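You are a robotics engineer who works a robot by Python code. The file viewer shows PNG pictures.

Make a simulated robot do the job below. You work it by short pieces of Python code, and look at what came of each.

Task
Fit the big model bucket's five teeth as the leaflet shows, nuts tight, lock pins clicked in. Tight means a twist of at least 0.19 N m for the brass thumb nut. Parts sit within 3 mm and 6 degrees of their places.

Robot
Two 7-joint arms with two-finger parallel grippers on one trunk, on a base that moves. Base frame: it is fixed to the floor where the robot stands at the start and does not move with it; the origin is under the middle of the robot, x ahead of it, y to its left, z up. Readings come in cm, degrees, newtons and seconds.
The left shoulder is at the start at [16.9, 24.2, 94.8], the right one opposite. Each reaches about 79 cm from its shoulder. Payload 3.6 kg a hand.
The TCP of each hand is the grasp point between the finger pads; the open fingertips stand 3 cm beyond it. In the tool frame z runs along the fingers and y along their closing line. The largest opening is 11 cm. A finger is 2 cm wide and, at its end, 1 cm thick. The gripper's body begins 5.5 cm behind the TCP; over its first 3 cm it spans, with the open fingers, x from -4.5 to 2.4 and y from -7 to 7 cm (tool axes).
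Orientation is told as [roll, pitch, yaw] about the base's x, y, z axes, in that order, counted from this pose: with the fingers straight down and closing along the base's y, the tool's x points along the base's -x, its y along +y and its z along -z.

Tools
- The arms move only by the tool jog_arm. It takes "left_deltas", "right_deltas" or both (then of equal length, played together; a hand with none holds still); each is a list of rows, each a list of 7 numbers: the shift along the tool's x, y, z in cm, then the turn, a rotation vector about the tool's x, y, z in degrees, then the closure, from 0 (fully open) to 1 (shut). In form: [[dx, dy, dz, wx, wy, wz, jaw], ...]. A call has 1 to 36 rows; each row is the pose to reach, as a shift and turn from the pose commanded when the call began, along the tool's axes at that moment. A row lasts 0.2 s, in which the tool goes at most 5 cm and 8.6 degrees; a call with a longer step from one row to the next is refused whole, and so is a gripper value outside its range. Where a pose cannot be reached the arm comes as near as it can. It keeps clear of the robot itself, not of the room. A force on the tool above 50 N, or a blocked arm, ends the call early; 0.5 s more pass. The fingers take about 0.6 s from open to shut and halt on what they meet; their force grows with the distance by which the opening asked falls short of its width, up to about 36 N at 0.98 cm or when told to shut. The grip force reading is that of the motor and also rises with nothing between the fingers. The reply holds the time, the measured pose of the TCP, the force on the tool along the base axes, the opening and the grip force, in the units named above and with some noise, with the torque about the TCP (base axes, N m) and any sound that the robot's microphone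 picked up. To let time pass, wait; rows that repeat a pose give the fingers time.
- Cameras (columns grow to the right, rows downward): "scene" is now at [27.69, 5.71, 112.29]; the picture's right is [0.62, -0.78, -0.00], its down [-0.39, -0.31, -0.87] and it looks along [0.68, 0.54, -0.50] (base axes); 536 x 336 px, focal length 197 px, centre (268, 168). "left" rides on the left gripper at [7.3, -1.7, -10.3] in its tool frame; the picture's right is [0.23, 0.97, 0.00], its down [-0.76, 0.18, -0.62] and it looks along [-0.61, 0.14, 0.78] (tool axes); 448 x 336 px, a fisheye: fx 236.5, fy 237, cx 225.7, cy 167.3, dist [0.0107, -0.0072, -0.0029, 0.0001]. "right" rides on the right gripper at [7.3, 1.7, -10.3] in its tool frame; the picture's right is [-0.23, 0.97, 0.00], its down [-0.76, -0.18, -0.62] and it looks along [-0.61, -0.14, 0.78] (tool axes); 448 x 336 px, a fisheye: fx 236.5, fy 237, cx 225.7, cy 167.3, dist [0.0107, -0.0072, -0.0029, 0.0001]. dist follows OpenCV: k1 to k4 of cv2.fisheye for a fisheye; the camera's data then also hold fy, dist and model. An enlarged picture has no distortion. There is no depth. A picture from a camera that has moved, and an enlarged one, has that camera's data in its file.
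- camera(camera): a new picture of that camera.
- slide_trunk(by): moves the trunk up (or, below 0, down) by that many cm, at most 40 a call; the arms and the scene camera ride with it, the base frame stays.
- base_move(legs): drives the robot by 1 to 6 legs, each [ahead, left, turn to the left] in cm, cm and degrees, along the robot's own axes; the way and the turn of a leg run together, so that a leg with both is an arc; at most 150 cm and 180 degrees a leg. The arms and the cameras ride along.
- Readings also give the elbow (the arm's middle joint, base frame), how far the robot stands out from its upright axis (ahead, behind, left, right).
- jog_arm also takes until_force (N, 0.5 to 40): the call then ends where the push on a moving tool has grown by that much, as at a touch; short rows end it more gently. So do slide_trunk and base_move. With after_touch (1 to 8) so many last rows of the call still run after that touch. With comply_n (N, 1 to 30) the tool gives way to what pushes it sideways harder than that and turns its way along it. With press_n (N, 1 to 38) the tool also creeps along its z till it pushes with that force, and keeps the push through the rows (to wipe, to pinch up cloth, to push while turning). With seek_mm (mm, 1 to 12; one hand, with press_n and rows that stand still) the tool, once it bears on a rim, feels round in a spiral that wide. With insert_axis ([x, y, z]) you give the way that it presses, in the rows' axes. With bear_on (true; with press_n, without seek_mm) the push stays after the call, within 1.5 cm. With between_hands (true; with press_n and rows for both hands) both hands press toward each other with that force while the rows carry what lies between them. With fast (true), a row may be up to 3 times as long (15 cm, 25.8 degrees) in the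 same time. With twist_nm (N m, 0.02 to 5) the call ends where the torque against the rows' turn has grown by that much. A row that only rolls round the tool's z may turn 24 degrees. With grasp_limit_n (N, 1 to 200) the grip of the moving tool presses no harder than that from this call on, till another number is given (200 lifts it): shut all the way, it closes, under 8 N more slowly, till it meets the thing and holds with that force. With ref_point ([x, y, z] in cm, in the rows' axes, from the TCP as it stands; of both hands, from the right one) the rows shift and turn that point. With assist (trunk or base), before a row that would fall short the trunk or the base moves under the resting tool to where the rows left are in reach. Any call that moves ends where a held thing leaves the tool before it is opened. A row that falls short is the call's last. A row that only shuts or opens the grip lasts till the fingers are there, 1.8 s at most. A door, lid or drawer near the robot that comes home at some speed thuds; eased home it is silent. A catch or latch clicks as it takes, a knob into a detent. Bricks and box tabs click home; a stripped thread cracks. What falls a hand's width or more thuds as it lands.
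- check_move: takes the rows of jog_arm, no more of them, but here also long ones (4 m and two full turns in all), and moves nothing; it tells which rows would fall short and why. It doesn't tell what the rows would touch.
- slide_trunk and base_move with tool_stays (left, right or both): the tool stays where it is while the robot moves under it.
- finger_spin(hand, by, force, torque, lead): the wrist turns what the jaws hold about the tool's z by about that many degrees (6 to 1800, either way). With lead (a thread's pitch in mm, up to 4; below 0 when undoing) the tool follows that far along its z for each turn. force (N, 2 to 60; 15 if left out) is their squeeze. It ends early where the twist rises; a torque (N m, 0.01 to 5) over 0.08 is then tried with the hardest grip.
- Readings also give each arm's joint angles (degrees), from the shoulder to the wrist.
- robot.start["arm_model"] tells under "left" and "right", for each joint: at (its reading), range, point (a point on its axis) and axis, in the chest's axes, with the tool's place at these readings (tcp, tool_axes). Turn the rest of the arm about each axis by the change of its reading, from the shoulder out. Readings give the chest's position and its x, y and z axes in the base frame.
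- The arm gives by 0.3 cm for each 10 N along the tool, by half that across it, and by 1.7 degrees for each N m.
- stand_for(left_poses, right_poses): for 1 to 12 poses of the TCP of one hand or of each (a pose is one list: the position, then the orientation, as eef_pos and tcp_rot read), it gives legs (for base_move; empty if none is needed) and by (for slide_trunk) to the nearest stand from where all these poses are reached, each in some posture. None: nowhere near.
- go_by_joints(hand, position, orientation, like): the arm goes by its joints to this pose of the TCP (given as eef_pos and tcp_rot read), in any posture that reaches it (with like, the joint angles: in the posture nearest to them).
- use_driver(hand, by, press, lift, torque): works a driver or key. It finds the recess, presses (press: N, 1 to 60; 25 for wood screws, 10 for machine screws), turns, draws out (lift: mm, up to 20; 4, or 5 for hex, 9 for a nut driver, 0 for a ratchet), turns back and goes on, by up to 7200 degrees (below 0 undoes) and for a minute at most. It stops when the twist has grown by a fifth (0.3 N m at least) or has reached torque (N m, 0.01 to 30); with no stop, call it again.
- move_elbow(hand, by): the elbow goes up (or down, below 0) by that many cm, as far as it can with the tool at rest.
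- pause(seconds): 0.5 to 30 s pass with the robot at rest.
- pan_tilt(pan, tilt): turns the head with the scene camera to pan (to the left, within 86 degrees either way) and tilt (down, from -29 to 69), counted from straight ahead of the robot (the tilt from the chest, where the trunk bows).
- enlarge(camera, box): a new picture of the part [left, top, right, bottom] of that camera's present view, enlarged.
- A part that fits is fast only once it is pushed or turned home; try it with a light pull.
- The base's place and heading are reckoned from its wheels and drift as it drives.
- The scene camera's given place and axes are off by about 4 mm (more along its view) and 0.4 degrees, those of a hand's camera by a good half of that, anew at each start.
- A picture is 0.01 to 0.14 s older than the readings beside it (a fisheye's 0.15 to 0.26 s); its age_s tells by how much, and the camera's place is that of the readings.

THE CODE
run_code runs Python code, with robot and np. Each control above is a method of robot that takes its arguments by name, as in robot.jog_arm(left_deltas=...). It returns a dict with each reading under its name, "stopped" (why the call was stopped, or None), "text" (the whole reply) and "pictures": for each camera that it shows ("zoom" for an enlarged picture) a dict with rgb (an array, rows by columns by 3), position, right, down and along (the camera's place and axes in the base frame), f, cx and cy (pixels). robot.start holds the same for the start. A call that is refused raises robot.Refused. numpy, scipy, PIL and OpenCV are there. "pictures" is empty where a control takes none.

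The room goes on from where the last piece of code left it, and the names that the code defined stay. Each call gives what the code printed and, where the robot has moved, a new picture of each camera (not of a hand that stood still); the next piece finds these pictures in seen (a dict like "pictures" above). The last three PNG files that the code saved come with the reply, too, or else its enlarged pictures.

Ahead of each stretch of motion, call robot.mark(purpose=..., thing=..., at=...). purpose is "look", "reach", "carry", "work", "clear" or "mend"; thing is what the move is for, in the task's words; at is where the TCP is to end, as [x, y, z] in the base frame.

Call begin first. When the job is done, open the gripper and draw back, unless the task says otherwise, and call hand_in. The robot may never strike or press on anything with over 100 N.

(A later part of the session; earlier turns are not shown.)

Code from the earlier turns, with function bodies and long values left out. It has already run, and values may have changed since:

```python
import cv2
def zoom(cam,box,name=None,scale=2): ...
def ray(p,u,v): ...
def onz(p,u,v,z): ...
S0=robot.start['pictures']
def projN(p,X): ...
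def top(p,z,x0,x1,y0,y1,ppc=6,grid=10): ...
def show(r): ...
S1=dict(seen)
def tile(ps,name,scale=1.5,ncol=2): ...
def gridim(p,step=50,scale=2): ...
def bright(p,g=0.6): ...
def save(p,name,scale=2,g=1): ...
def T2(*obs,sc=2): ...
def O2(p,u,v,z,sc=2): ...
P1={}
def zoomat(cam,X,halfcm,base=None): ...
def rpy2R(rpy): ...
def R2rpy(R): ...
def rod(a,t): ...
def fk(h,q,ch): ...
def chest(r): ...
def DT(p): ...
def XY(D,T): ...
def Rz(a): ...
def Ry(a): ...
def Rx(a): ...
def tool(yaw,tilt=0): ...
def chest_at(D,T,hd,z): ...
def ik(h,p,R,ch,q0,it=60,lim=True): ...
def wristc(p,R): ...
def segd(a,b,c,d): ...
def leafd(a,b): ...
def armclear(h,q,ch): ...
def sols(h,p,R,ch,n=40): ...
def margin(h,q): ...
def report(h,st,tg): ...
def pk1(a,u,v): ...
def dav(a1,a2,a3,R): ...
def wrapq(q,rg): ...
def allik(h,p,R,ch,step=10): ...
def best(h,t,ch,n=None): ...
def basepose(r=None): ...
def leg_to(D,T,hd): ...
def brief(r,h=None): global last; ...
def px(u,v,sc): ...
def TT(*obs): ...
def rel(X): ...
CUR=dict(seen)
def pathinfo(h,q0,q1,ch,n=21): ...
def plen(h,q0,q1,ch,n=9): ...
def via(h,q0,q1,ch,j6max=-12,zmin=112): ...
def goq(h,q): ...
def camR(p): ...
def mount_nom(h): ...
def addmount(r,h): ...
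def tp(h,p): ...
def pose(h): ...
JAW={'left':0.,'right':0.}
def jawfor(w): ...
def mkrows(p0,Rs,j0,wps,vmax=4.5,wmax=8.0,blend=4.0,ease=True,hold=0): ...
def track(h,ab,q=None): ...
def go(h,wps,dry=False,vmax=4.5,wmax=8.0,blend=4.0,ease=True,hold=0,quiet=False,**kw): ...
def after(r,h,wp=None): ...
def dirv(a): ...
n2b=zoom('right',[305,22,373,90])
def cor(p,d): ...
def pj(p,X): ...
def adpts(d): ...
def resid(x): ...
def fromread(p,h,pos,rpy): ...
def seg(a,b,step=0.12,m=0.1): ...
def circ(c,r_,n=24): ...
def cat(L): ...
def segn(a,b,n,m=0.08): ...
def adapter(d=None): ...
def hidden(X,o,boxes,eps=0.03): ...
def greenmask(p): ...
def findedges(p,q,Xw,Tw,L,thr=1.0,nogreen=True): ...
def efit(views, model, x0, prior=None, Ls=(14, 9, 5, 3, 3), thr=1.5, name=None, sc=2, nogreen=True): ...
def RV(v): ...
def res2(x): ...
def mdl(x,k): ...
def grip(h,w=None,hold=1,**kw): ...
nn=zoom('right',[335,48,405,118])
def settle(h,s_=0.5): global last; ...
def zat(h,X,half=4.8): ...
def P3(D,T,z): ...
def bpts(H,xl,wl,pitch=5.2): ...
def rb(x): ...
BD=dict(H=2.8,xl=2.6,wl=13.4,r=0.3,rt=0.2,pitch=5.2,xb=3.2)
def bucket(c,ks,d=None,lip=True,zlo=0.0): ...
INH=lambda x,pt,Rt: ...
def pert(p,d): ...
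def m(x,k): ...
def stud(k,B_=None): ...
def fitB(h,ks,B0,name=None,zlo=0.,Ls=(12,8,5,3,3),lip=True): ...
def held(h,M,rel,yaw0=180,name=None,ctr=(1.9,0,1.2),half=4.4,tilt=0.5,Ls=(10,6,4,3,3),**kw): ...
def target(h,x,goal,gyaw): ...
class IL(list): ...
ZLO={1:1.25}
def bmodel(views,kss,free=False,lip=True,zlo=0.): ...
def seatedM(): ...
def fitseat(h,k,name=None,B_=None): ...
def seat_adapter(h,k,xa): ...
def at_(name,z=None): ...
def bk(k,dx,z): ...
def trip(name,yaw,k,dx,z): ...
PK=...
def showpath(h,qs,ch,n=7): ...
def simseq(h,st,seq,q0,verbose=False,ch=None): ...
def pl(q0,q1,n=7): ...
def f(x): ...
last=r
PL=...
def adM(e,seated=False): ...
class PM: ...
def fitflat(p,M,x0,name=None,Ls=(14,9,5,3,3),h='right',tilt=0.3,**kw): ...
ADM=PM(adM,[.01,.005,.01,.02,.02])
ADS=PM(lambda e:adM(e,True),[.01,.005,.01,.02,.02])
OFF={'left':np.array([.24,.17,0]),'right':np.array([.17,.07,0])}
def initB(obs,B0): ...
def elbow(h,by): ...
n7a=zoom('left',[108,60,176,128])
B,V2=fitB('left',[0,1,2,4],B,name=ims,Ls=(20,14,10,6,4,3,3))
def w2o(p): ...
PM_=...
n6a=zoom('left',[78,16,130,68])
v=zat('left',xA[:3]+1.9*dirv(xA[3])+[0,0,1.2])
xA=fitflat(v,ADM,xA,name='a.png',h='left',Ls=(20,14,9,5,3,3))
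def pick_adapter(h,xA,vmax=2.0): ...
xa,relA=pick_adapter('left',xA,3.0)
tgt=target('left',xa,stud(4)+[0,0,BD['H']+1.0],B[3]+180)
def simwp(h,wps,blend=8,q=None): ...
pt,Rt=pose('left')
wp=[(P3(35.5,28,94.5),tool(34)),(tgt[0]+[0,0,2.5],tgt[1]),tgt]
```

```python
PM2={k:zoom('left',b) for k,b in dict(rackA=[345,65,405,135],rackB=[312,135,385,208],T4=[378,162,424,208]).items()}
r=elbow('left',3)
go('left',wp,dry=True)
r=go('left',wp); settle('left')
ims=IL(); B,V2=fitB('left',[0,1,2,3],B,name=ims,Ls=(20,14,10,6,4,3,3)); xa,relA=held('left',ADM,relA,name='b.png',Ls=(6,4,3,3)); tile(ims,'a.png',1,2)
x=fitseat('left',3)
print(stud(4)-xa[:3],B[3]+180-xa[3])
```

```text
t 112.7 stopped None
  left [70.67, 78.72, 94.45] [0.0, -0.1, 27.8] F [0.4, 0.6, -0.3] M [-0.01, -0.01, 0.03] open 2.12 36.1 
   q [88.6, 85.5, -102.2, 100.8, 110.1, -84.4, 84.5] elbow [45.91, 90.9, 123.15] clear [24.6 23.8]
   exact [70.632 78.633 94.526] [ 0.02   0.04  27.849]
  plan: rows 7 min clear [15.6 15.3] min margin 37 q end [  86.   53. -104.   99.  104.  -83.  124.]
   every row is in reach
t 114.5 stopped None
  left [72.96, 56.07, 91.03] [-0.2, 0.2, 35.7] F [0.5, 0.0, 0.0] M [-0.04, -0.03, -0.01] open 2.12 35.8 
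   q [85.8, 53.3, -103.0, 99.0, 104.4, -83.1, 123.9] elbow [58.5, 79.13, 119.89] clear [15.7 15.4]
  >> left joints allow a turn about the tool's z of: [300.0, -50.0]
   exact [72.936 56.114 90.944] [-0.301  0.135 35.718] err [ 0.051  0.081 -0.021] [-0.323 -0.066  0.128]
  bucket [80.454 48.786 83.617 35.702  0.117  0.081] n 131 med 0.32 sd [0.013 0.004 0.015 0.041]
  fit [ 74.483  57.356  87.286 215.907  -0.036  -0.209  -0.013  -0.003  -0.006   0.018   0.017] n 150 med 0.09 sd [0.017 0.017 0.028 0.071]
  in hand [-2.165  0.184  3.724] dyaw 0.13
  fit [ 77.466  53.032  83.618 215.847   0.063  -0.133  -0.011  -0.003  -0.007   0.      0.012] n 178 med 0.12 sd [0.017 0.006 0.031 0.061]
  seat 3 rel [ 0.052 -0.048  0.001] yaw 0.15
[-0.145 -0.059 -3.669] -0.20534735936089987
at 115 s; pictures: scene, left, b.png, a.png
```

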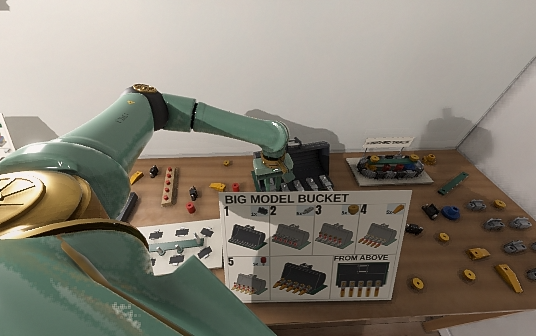

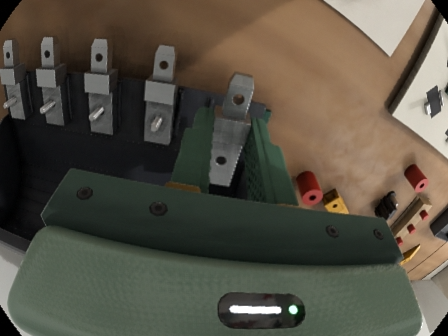

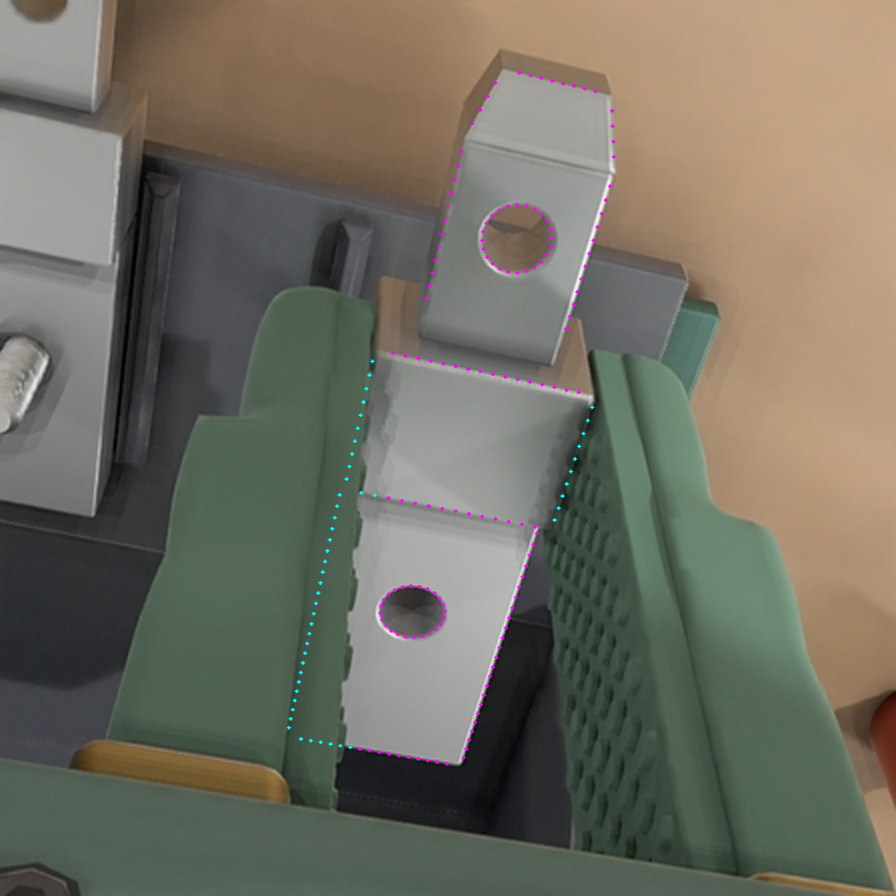

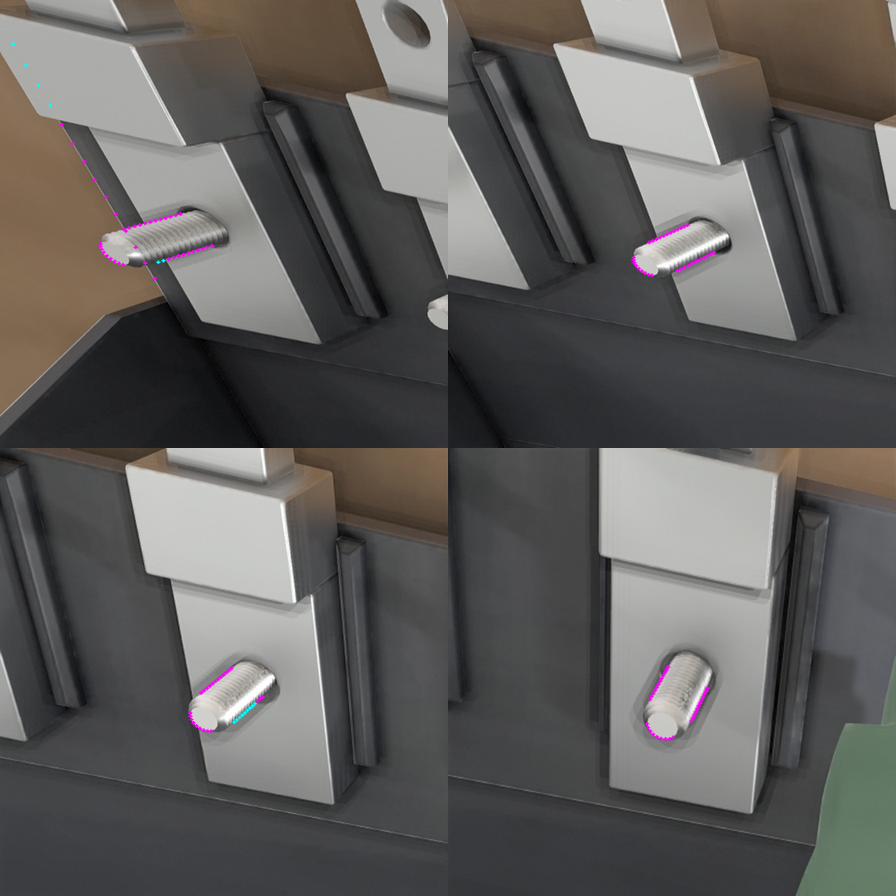

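```python
r=seat_adapter('left',4,xa)
xa,relA=held('left',ADS,relA,name='a.png',Ls=(6,4,3,3)); x=fitseat('left',3)
print(Rz(-B[3])@(xa[:3]-x[:3]),xa[3]-x[3])
tile([gridim(bright(p,.7),scale=1.5) for p in (n7a,n6a,nn,n2b)],'b.png',1,2)
tile([gridim(bright(p,.7),scale=1.5) for p in (P1['n5'],PM_['N6'])],'c.png',1,2)
```

```text
to go [-0.145 -0.059 -0.549] turn -0.21
t 117.2 stopped None
  left [73.06, 56.07, 87.16] [-0.1, -0.6, 35.9] F [1.0, 2.0, 6.8] M [0.05, -0.07, -0.02] open 2.12 36.2 
   q [81.2, 50.9, -103.4, 95.4, 99.4, -78.9, 122.7] elbow [58.82, 78.43, 118.19] clear [14.9 15.1]
  >> left joints allow a turn about the tool's z of: [290.0, -50.0]
   exact [72.69  55.945 87.317] [ 0.004 -0.6   35.83 ] err [0.007 0.058 0.276] [ 0.354 -0.485  0.259]
  fit [ 74.37   57.376  83.596 215.95    0.35   -0.678  -0.014  -0.002  -0.006   0.      0.021] n 124 med 0.09 sd [0.018 0.019 0.032 0.081]
  in hand [-2.161  0.176  3.744] dyaw 0.12
  fit [ 77.399  53.113  83.635 215.905   0.114  -0.194  -0.014  -0.003  -0.003   0.      0.013] n 178 med 0.14 sd [0.019 0.007 0.027 0.067]
  seat 3 rel [0.045 0.056 0.018] yaw 0.20
[ 0.028  5.23  -0.039] 0.04562052827455432
at 117 s; pictures: scene, left, a.png, b.png, c.png
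```

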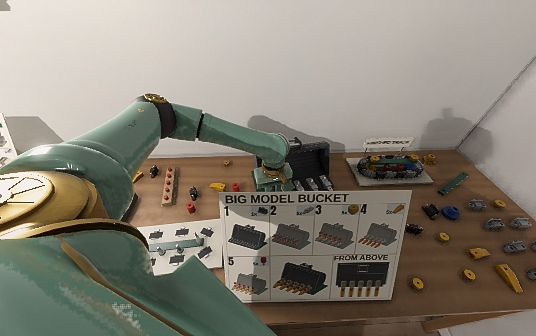

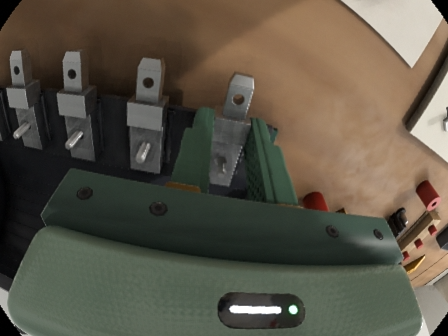

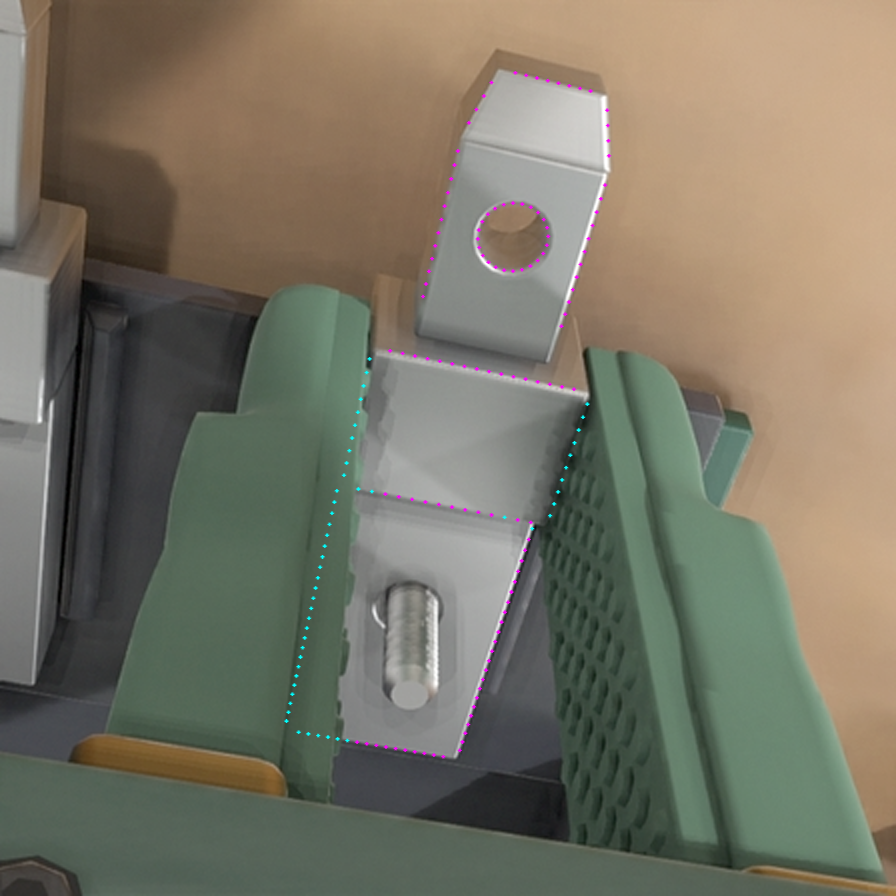

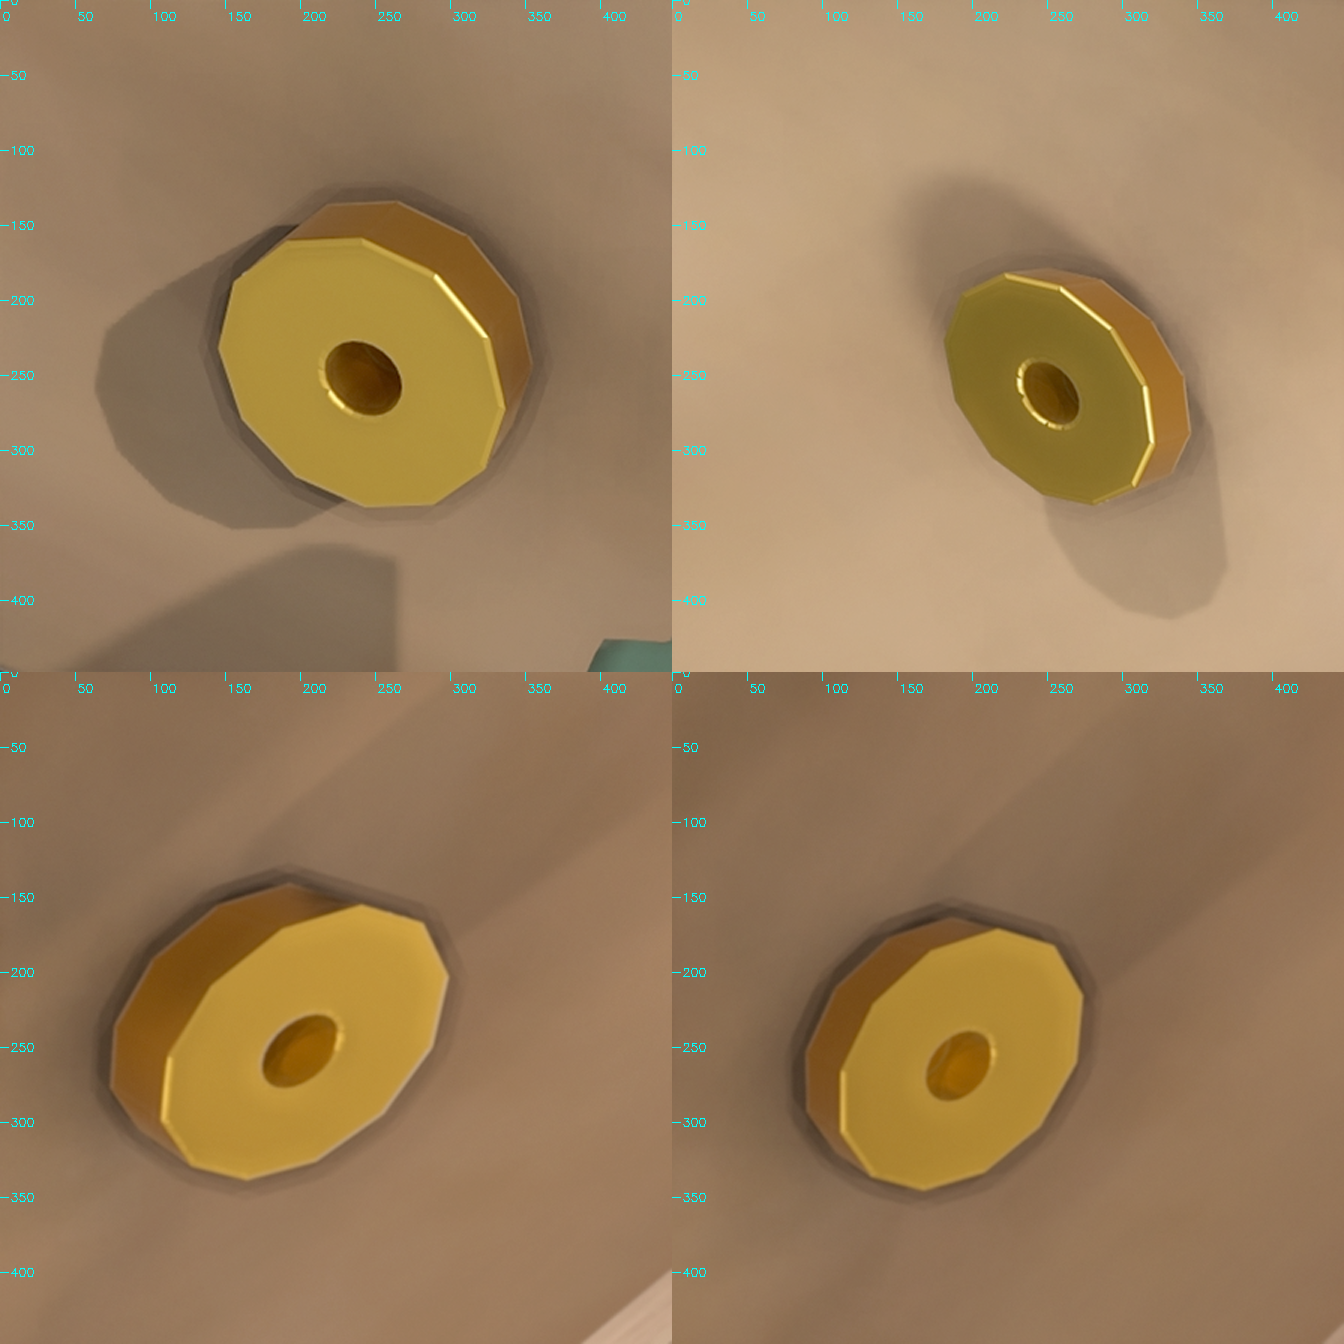

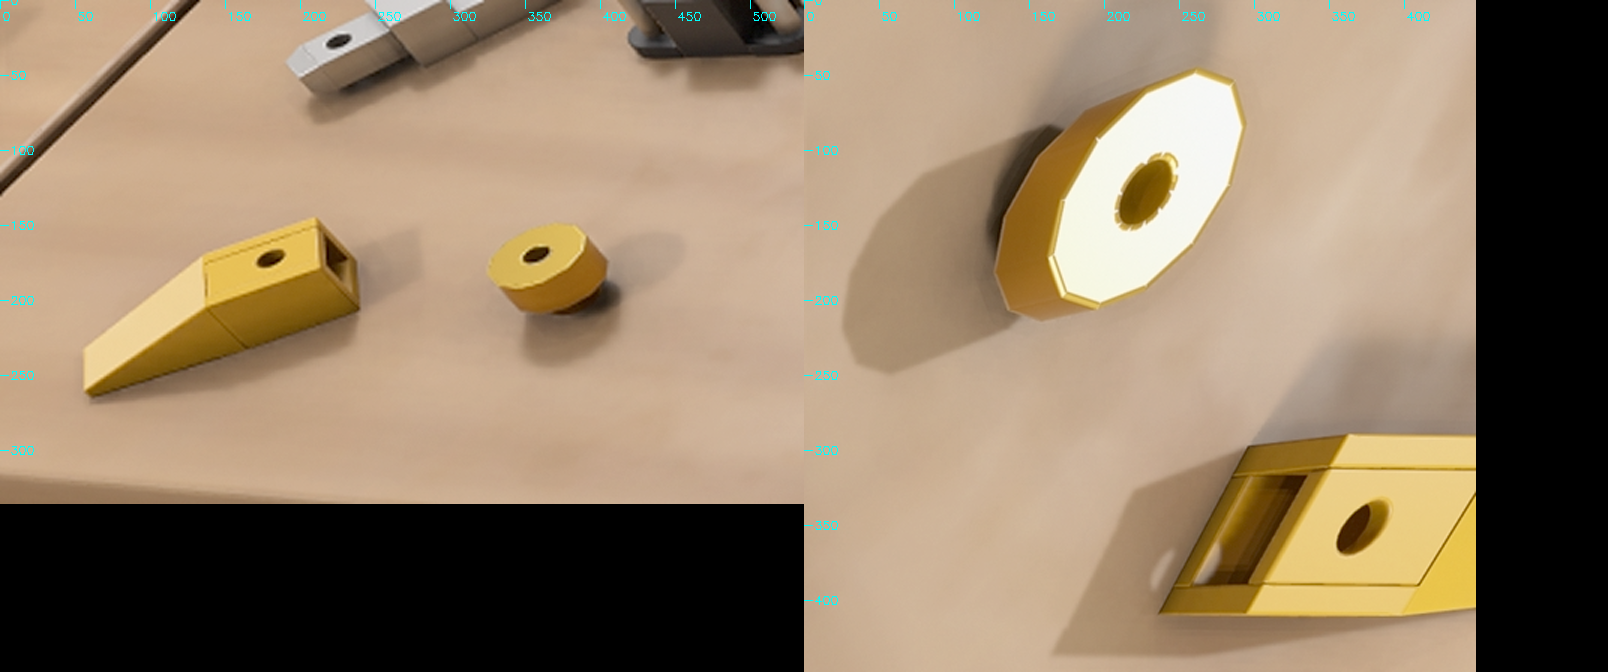

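```python
ZLO[4]=1.25
ND=dict(a=1.2,hh=1.0,r=0.33)
def nutM(c,d=None,bottom=True):
    g=type('g',(),dict(ND if d is None else d)); Rv=g.a/np.cos(np.pi/12); L=[]
    for i in range(12):
        t0,t1=np.radians([30*i-15,30*i+15]); A=np.array([np.cos(t0),np.sin(t0),0])*Rv; Bv=np.array([np.cos(t1),np.sin(t1),0])*Rv
        L.append(segn(A,Bv,6,.15))
    if bottom:
        i0=int(round(np.degrees(np.arctan2(c[1],c[0]))/30))
        for i in range(i0-1,i0+2):
            t0,t1=np.radians([30*i-15,30*i+15]); A=np.array([np.cos(t0)*Rv,np.sin(t0)*Rv,-g.hh]); Bv=np.array([np.cos(t1)*Rv,np.sin(t1)*Rv,-g.hh]); L.append(segn(A,Bv,6,.15))
    L.append(circ((0,0,0),g.r,20)); return (*cat(L),[])
def nutinit(p,z,near=None):
    im=p['rgb'].astype(float); m=((im[...,0]>im[...,2]*1.9+8)&(im[...,1]>im[...,0]*0.68)).astype(np.uint8); m=cv2.morphologyEx(m,cv2.MORPH_OPEN,np.ones((5,5),np.uint8))
    cs,_=cv2.findContours(m,cv2.RETR_EXTERNAL,cv2.CHAIN_APPROX_NONE); c=max(cs,key=cv2.contourArea)[:,0,:]
    P=np.array([onz(p,u,v,z) for u,v in c[::3]]); (cx,cy),r_=cv2.minEnclosingCircle(P[:,:2].astype(np.float32)); d=P[:,:2]-[cx,cy]; th=np.arctan2(d[:,1],d[:,0]); rr_=np.linalg.norm(d,axis=1)
    ph=np.angle(((rr_-rr_.mean())*np.exp(12j*th)).sum())/12; return np.array([cx,cy,z,np.degrees(ph)+15]),r_
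for p in (n7a,PL['N7'],n6a,nn,n2b,PK['N3'],PK['N1']): print(nutinit(p,81.9))
def fitnutfree(ps,x0,name):
    def m(x,k):
        y=x[3+4*k:7+4*k]; R=Rz(y[3]); return (*nutM(Rz(-x0[k][3])@(ps[k]['position']-x0[k][:3]),dict(a=x[0],hh=x[1],r=x[2])),R,y[:3])
    return efit([(p,p) for p in ps],m,np.r_[1.2,1.0,.33,np.ravel(x0)],prior=lambda x:np.r_[(x[0]-1.2)/0.0005],Ls=(8,5,3,3),name=name,sc=1.5)
ps=[n7a,PL['N7'],nn,n2b]; x0_=[nutinit(p,81.9)[0] for p in ps]
x,info=fitnutfree(ps,x0_,'a.png'); print(x[:3],x[3:].reshape(-1,4),info['med'])
```

```text
(array([83.949, 81.394, 81.9  , 27.491]), 1.3309431076049805)
(array([84.079, 81.254, 81.9  , 26.781]), 1.274288535118103)
(array([26.979, 91.821, 81.9  , 21.492]), 1.2868328094482422)
(array([67.563, -5.081, 81.9  , 12.365]), 3.7203922271728516)
(array([68.785, -4.225, 81.9  ,  9.789]), 5.606634616851807)
(array([78.973,  0.489, 81.9  , 23.594]), 5.484597206115723)
(array([61.973, 11.349, 81.9  ,  7.42 ]), 6.860913276672363)
[1.2   1.084 0.328] [[83.887 81.327 82.084 27.489]
 [83.95  81.118 82.141 27.412]
 [68.316 -4.493 83.026  7.713]
 [68.863 -4.198 82.143  5.909]] 0.1354189244212134
at 117 s; pictures: a.png
```

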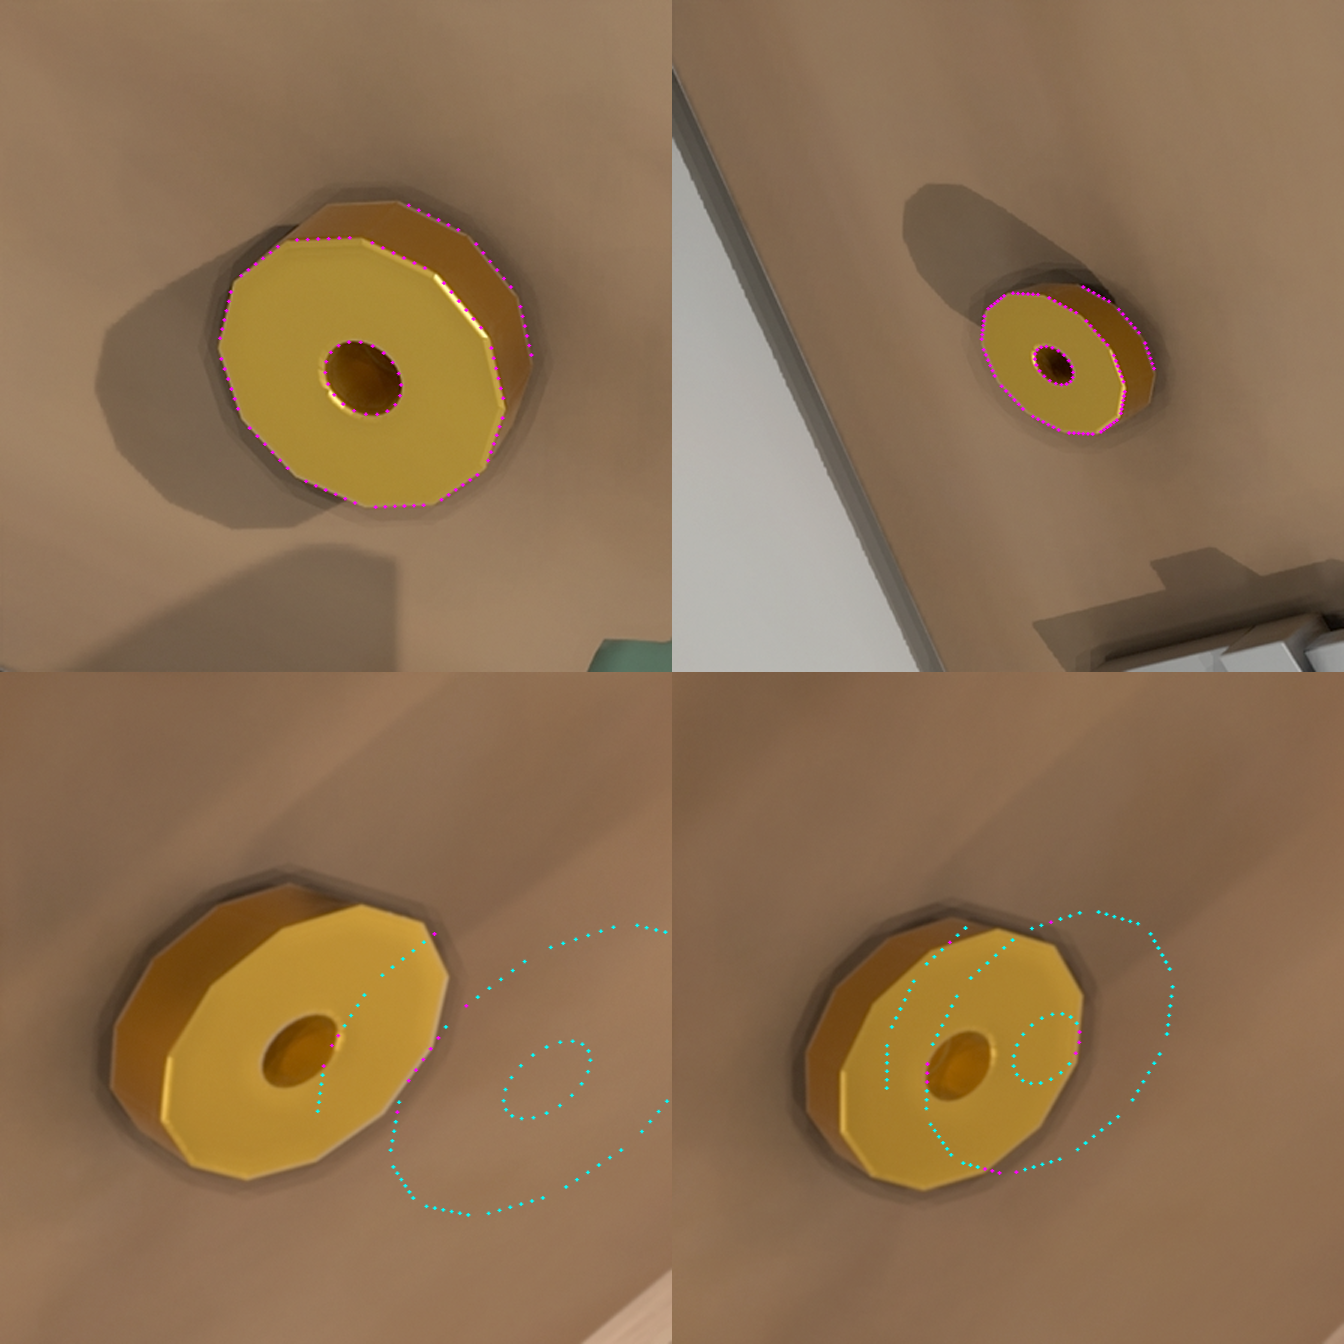

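```python
def crop(p,u,v,h=14,sc=14):
    im=bright(p,0.7)['rgb']; M=np.array([[sc,0,-(u-h)*sc],[0,sc,-(v-h)*sc]],float); return cv2.warpAffine(im,M,(2*h*sc,2*h*sc),flags=cv2.INTER_CUBIC)
Lp=S1['left']; Rp=S1['right']
tile([crop(S0['left'],140,100),crop(S0['left'],314,136),crop(S0['left'],66,172),crop(S0['left'],386,220),crop(Rp,140,137),crop(Rp,314,100),crop(Rp,75,220),crop(Rp,386,174)],'a.png',1,4)
```

```text
at 117 s; pictures: a.png
```

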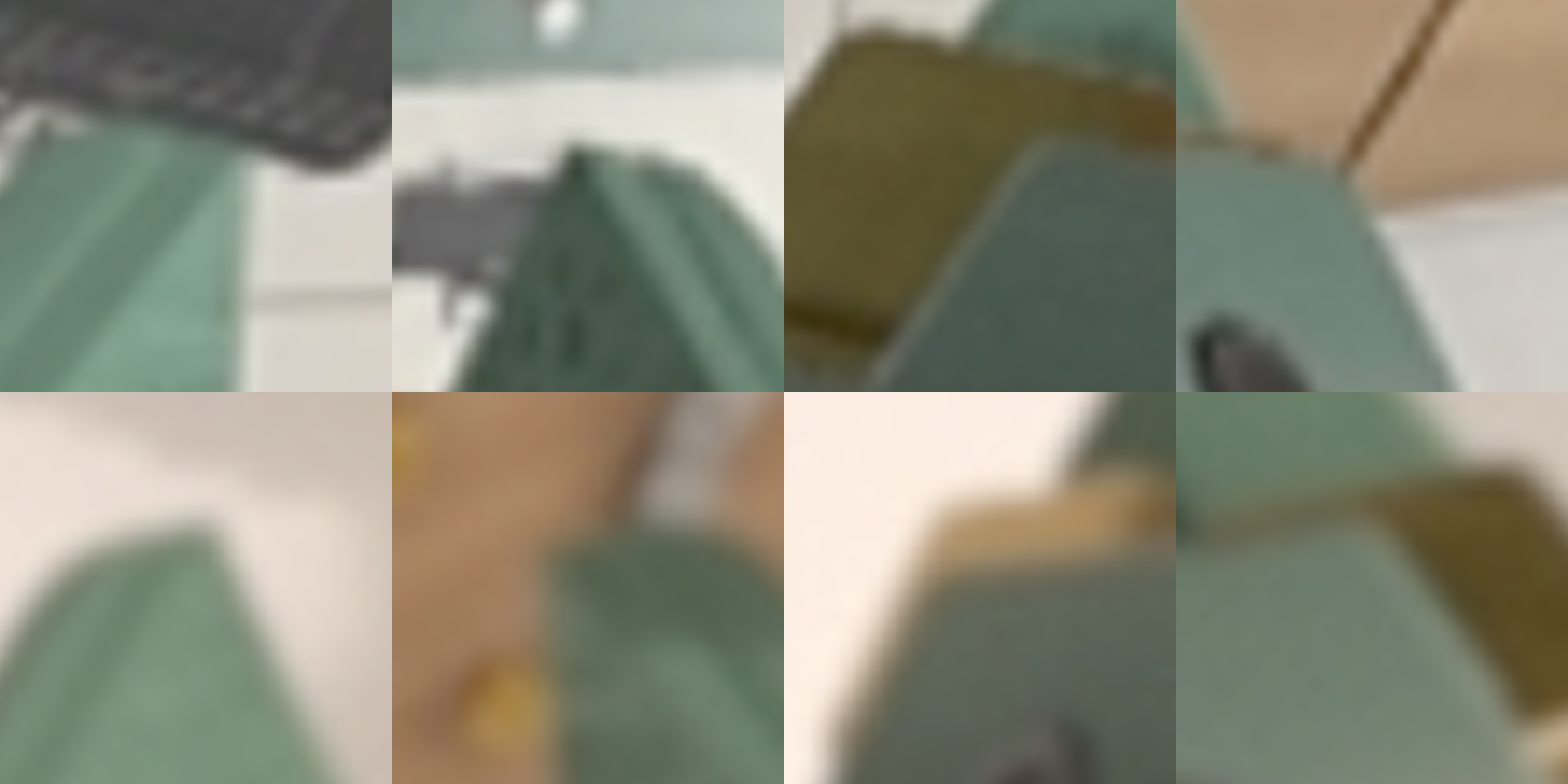

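```python
def tray(h,p,u,v):
    pt,Rt=tp(h,p); o_,d_=ray(p,u,v); return Rt.T@(o_-pt),Rt.T@d_
def atz(h,p,u,v,z): o_,d_=tray(h,p,u,v); return o_+d_*(z-o_[2])/d_[2]
def cuv(u,v,x,y): return u-14+x/14,v-14+y/14
for h,p,A_,B_,C_,D_ in (('left',S0['left'],cuv(140,100,249,150),cuv(314,136,572-392,143),cuv(66,172,1033-784,135),cuv(386,220,1338-1176,170)),('right',Rp,cuv(140,137,213,520-392),cuv(314,100,542-392,545-392),cuv(75,220,925-784,585-392),cuv(386,174,1375-1176,515-392))):
    a_,b_=atz(h,p,*A_,3),atz(h,p,*B_,3); print(h,a_,b_,b_[1]-a_[1],(a_+b_)/2); print('  rail',atz(h,p,*C_,-5.5),atz(h,p,*D_,-5.5))
print(atz('left',PL['T3'],*px(127,508,1.5),3))
```

```text
left [ 1.232 -5.465  3.   ] [1.255 5.737 3.   ] 11.202388444704658 [1.244 0.136 3.   ]
  rail [ 2.486 -5.45  -5.5  ] [ 2.508  5.754 -5.5  ]
right [ 1.209 -5.548  3.   ] [1.186 5.666 3.   ] 11.214199426786903 [1.197 0.059 3.   ]
  rail [ 2.399 -5.651 -5.5  ] [ 2.393  5.649 -5.5  ]
[ 1.21  -5.424  3.   ]
at 117 s; pictures: none, as the robot has not moved
```

```python
OFF={'left':np.array([.18,.16,0]),'right':np.array([.12,.06,0])}
ND=dict(a=1.205,hh=1.1,r=0.33)
def nutPM(c): return PM(lambda e:nutM(c,dict(a=ND['a'],hh=ND['hh']+e[0],r=ND['r']+e[1])),[.03,.02])
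def fitnut(h,x0,name=None,Ls=(14,9,5,3,3),tilt=0.3,half=2.6,v=None):
    v=zat(h,x0[:3],half) if v is None else v
    return fitflat(v,nutPM(Rz(-x0[3])@(v['position']-x0[:3])),x0,name=name,h=h,Ls=Ls,tilt=tilt)
pt,Rt=pose('left')
robot.mark(purpose='clear',thing='adapter',at=list((pt+[0,0,7]).round(1)))
r=grip('left',3.5)
xN=np.array([83.92,81.3,82.0,27.5]); Rg=tool(xN[3]); gp=xN[:3]-Rg@OFF['left']
wp=[(pt+[0,0,7.5],tool(R2rpy(Rt)[2]),jawfor(3.5)),(P3(39,36,94),tool(31),jawfor(4.0)),([gp[0],gp[1],90.5],Rg,jawfor(4.0)),([gp[0],gp[1],87.5],Rg,jawfor(4.0))]
go('left',wp,dry=True,blend=6)
robot.mark(purpose='reach',thing='brass thumb nut',at=[gp[0],gp[1],84])
r=go('left',wp,blend=6); pt,Rt=settle('left')
xN=fitnut('left',xN,'a.png',Ls=(30,20,14,9,5,3,3)); print(Rt.T@(xN[:3]-pt))
```

```text
t 118.2 stopped None
  left [73.1, 56.04, 87.12] [0.0, -0.6, 35.9] F [0.3, 0.6, -0.2] M [-0.01, 0.0, 0.0] open 3.51 0.0 
   q [81.2, 50.9, -103.4, 95.4, 99.4, -78.9, 122.8] elbow [58.82, 78.43, 118.19] clear [15.  15.1]
  >> left joints allow a turn about the tool's z of: [290.0, -50.0]
   exact [72.734 55.917 87.27 ] [ 0.064 -0.611 35.848]
  plan: rows 10 min clear [15.1 15. ] min margin 39 q end [ 77.  55. -97.  44. 121. -79.  54.]
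   every row is in reach
t 120.7 stopped None
  left [84.38, 81.28, 87.27] [0.0, 0.7, 27.4] F [0.5, -0.8, 0.7] M [0.02, 0.0, 0.0] open 4.02 0.0 
   q [75.4, 53.7, -94.6, 41.0, 121.6, -80.1, 52.3] elbow [57.71, 79.56, 117.22] clear [18.3 36.3]
  >> left joints allow a turn about the tool's z of: [220.0, -120.0]
   exact [84.341 81.129 87.315] [-0.225  0.78  27.415] err [ 0.187 -0.112 -0.185] [-0.559  0.588 -0.084]
  fit [84.05  81.415 81.972 27.54   0.02  -0.122 -0.005  0.002] n 110 med 0.07 sd [0.008 0.008 0.024 0.51 ]
[0.107 0.417 5.432]
at 121 s; pictures: scene, left, a.png
```

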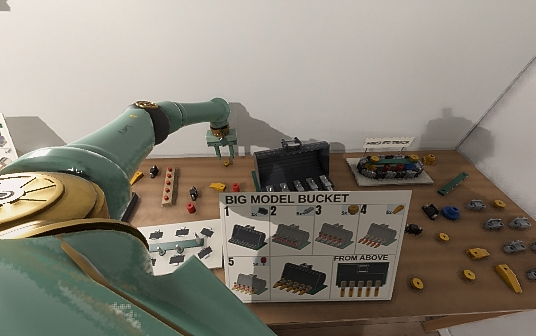

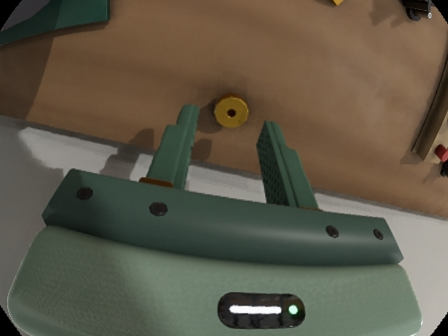

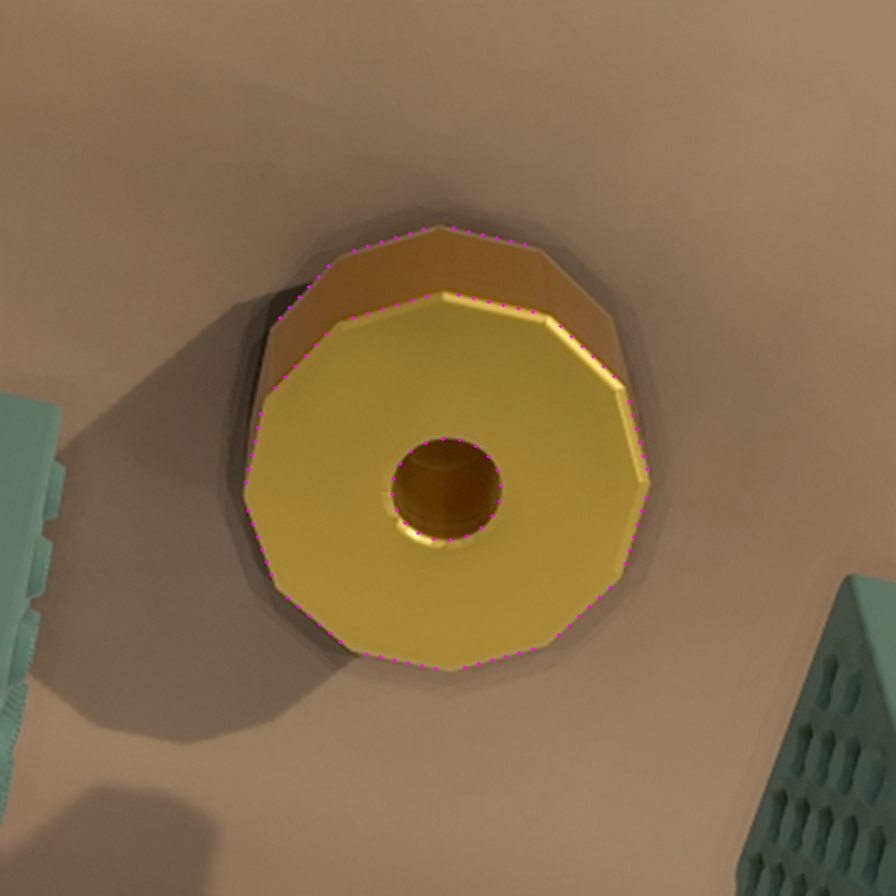

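```python
def heldnut(h,rel,name=None,Ls=(10,6,4,3,3),dyaw=0):
    pt,Rt=tp(h,CUR[h]); x=fitnut(h,np.r_[pt+Rt@rel,R2rpy(Rt)[2]+dyaw],name,Ls=Ls,tilt=0.7); rel=Rt.T@(x[:3]-pt); print('  nut in hand',rel,'dyaw %.1f'%((x[3]-R2rpy(Rt)[2]+15)%30-15)); return x,rel
def pick_nut(h,xN,yaw):
    Rg=tool(yaw); gp=xN[:3]-Rg@(OFF[h]+[0,0,2.0])
    r=go(h,[(gp,Rg)],vmax=2.0); pt,Rt=tp(h,CUR[h])
    x=fitnut(h,xN,'b.png',Ls=(30,20,14,9,5,3,3)); rel=Rt.T@(x[:3]-pt); print('  before grip',rel)
    assert np.linalg.norm(rel[:2]-OFF[h][:2])<0.5
    if abs(rel[0]-OFF[h][0])>0.12 or abs(rel[2]-2.0)>0.2:
        r=go(h,[(x[:3]-Rt@(OFF[h]+[0,0,2.0]),Rt)]); pt,Rt=tp(h,CUR[h]); x=fitnut(h,x,'b.png',Ls=(20,14,9,5,3,3)); rel=Rt.T@(x[:3]-pt); print('  before grip',rel)
    r=grip(h,hold=2); assert 2.1<r[h+'_opening']<2.6
    rel[1]=OFF[h][1]; return heldnut(h,rel,'c.png')
xn,relN=pick_nut('left',xN,xN[3])
```

```text
t 122.1 stopped None
  left [84.23, 81.54, 83.62] [0.2, -0.1, 27.4] F [0.3, 0.4, 0.1] M [-0.01, 0.02, 0.05] open 4.02 0.2 
   q [70.5, 49.0, -92.9, 32.6, 121.2, -76.0, 46.7] elbow [57.95, 77.62, 114.74] clear [16.1 36.3]
  >> left joints allow a turn about the tool's z of: [220.0, -130.0]
   exact [84.147 81.374 83.696] [ 0.292 -0.132 27.38 ] err [-0.137  0.018 -0.276] [ 0.32   0.017 -0.16 ]
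  fit [83.904 81.282 81.711 27.469  0.015 -0.202 -0.009  0.001] n 110 med 0.11 sd [0.009 0.008 0.02  0.532]
  before grip [0.263 0.02  1.984]
t 122.9 stopped None
  left [84.25, 81.54, 83.67] [0.3, -0.1, 27.4] F [0.0, 0.0, 0.1] M [0.02, -0.03, 0.01] open 2.25 36.1 
   q [70.6, 49.0, -93.0, 32.6, 121.2, -76.0, 46.7] elbow [58.11, 77.65, 115.07] clear [16.1 36.3]
  >> left joints allow a turn about the tool's z of: [220.0, -130.0]
   exact [84.167 81.369 83.738] [ 0.311 -0.144 27.386]
  fit [83.885 81.417 81.829 21.86   0.126 -0.241 -0.001  0.   ] n 82 med 0.08 sd [0.016 0.015 0.036 0.659]
  nut in hand [0.233 0.162 1.909] dyaw -5.5
at 123 s; pictures: scene, left, b.png, c.png
```

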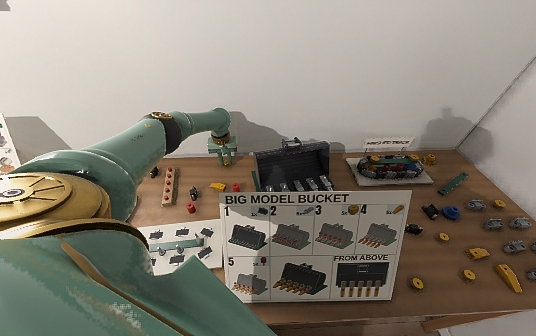

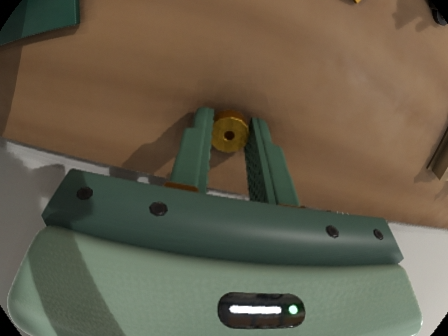

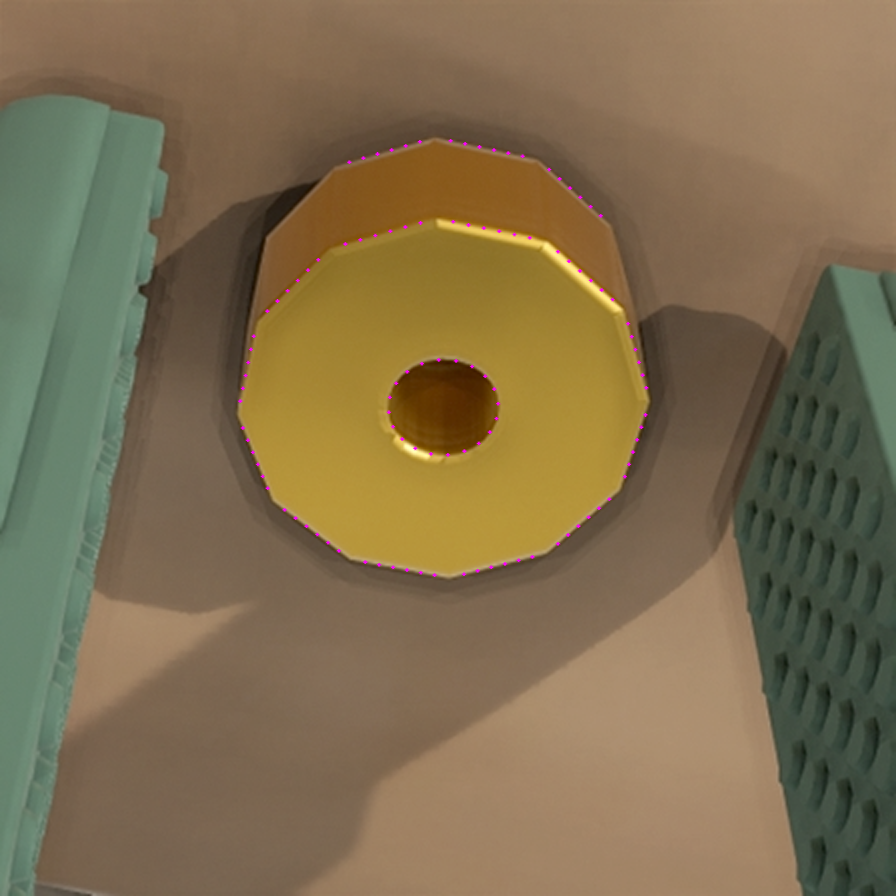

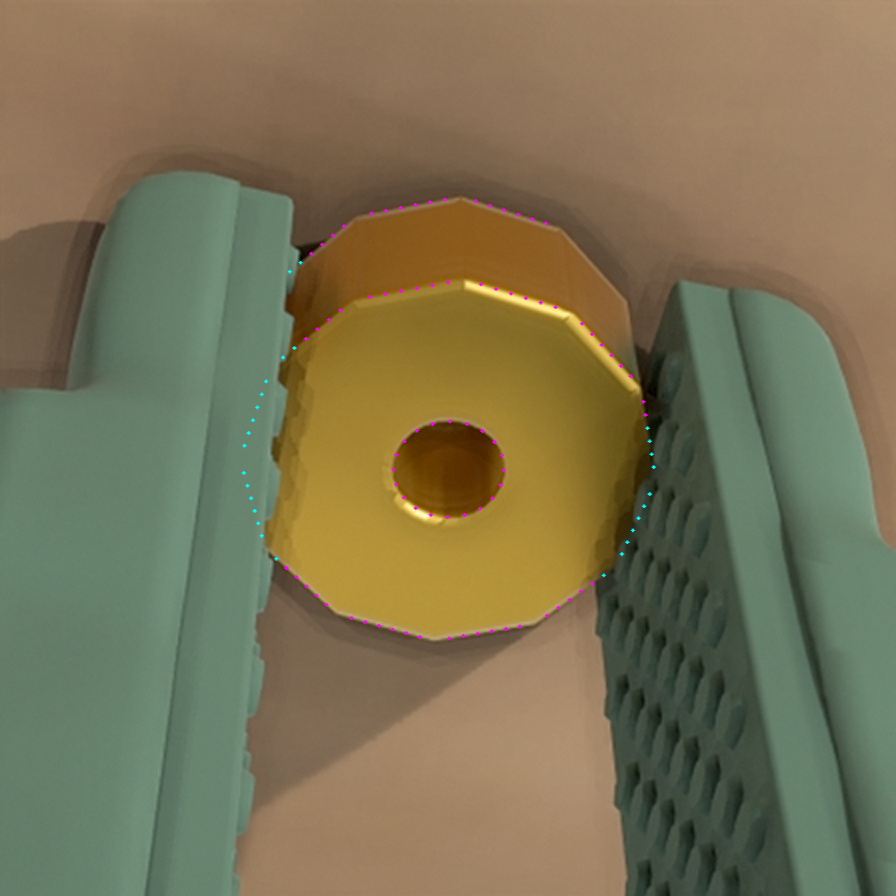

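```python
NH=2.0
def nut_target(h,k,relN,clear,yaw,B_=None):
    Rn=tool(yaw); return stud(k,B_)+[0,0,BD['H']+clear+NH]-Rn@relN,Rn
pt,Rt=pose('left')
tgt=nut_target('left',4,relN,1.0,68)
wp=[(pt+[0,0,5],Rt),(P3(40,35,94),tool(45)),(tgt[0]+[0,0,2.5],tgt[1]),tgt]
go('left',wp,dry=True)
robot.mark(purpose='carry',thing='brass thumb nut',at=list((tgt[0]-[0,0,1.3]).round(1)))
r=go('left',wp); settle('left')
ims=IL(); B,V2=fitB('left',[0,1,2,3],B,name=ims,Ls=(20,14,10,6,4,3,3)); xn,relN=heldnut('left',relN,name='b.png',dyaw=-5.5); tile(ims,'a.png',1,2)
x=fitseat('left',3); x=fitseat('left',4,'c.png')
print(stud(4)-xn[:3])
```

```text
plan: rows 10 min clear [17.6 17.4] min margin 19 q end [  87.   53. -104.   95.  106.  -83.  152.]
   every row is in reach
t 125.7 stopped None
  left [74.81, 57.66, 91.35] [0.0, 0.2, 67.9] F [-0.1, -0.1, -0.8] M [0.01, -0.05, 0.0] open 2.25 35.5 
   q [87.8, 53.6, -104.9, 95.0, 106.7, -82.0, 150.8] elbow [58.89, 79.38, 120.84] clear [17.9 17.7]
  >> left joints allow a turn about the tool's z of: [320.0, -20.0]
   exact [74.63  57.674 91.276] [ 0.03   0.193 67.927] err [ 0.054  0.222 -0.02 ] [-0.168  0.1   -0.073]
Traceback (most recent call last):
  File "code82", line 11, in <module>
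    ims=IL(); B,V2=fitB('left',[0,1,2,3],B,name=ims,Ls=(20,14,10,6,4,3,3)); xn,relN=heldnut('left',relN,name='b.png',dyaw=-5.5); tile(ims,'a.png',1,2)
                   ~~~~^^^^^^^^^^^^^^^^^^^^^^^^^^^^^^^^^^^^^^^^^^^^^^^^^^^
  File "code47", line 6, in fitB
    ps=[zat(h,stud(k,B0)+[0,0,1.4],3.0) for k in ks]; views=[(p,cor(p,CAL[h])) for p in ps]
        ~~~^^^^^^^^^^^^^^^^^^^^^^^^^^^^
  File "code41", line 8, in zat
    q=robot.enlarge(camera=h,box=[int(round(v)) for v in b])['pictures']['zoom']; q['rd']=(last[h+'_eef_pos'],last[h+'_tcp_rot']) if h!='scene' else None; q['t']=last['t']; return q
      ~~~~~~~~~~~~~^^^^^^^^^^^^^^^^^^^^^^^^^^^^^^^^^^^^^^^^^
Refused: -19 is not a number from 0 to 336
at 126 s; pictures: scene, left
```

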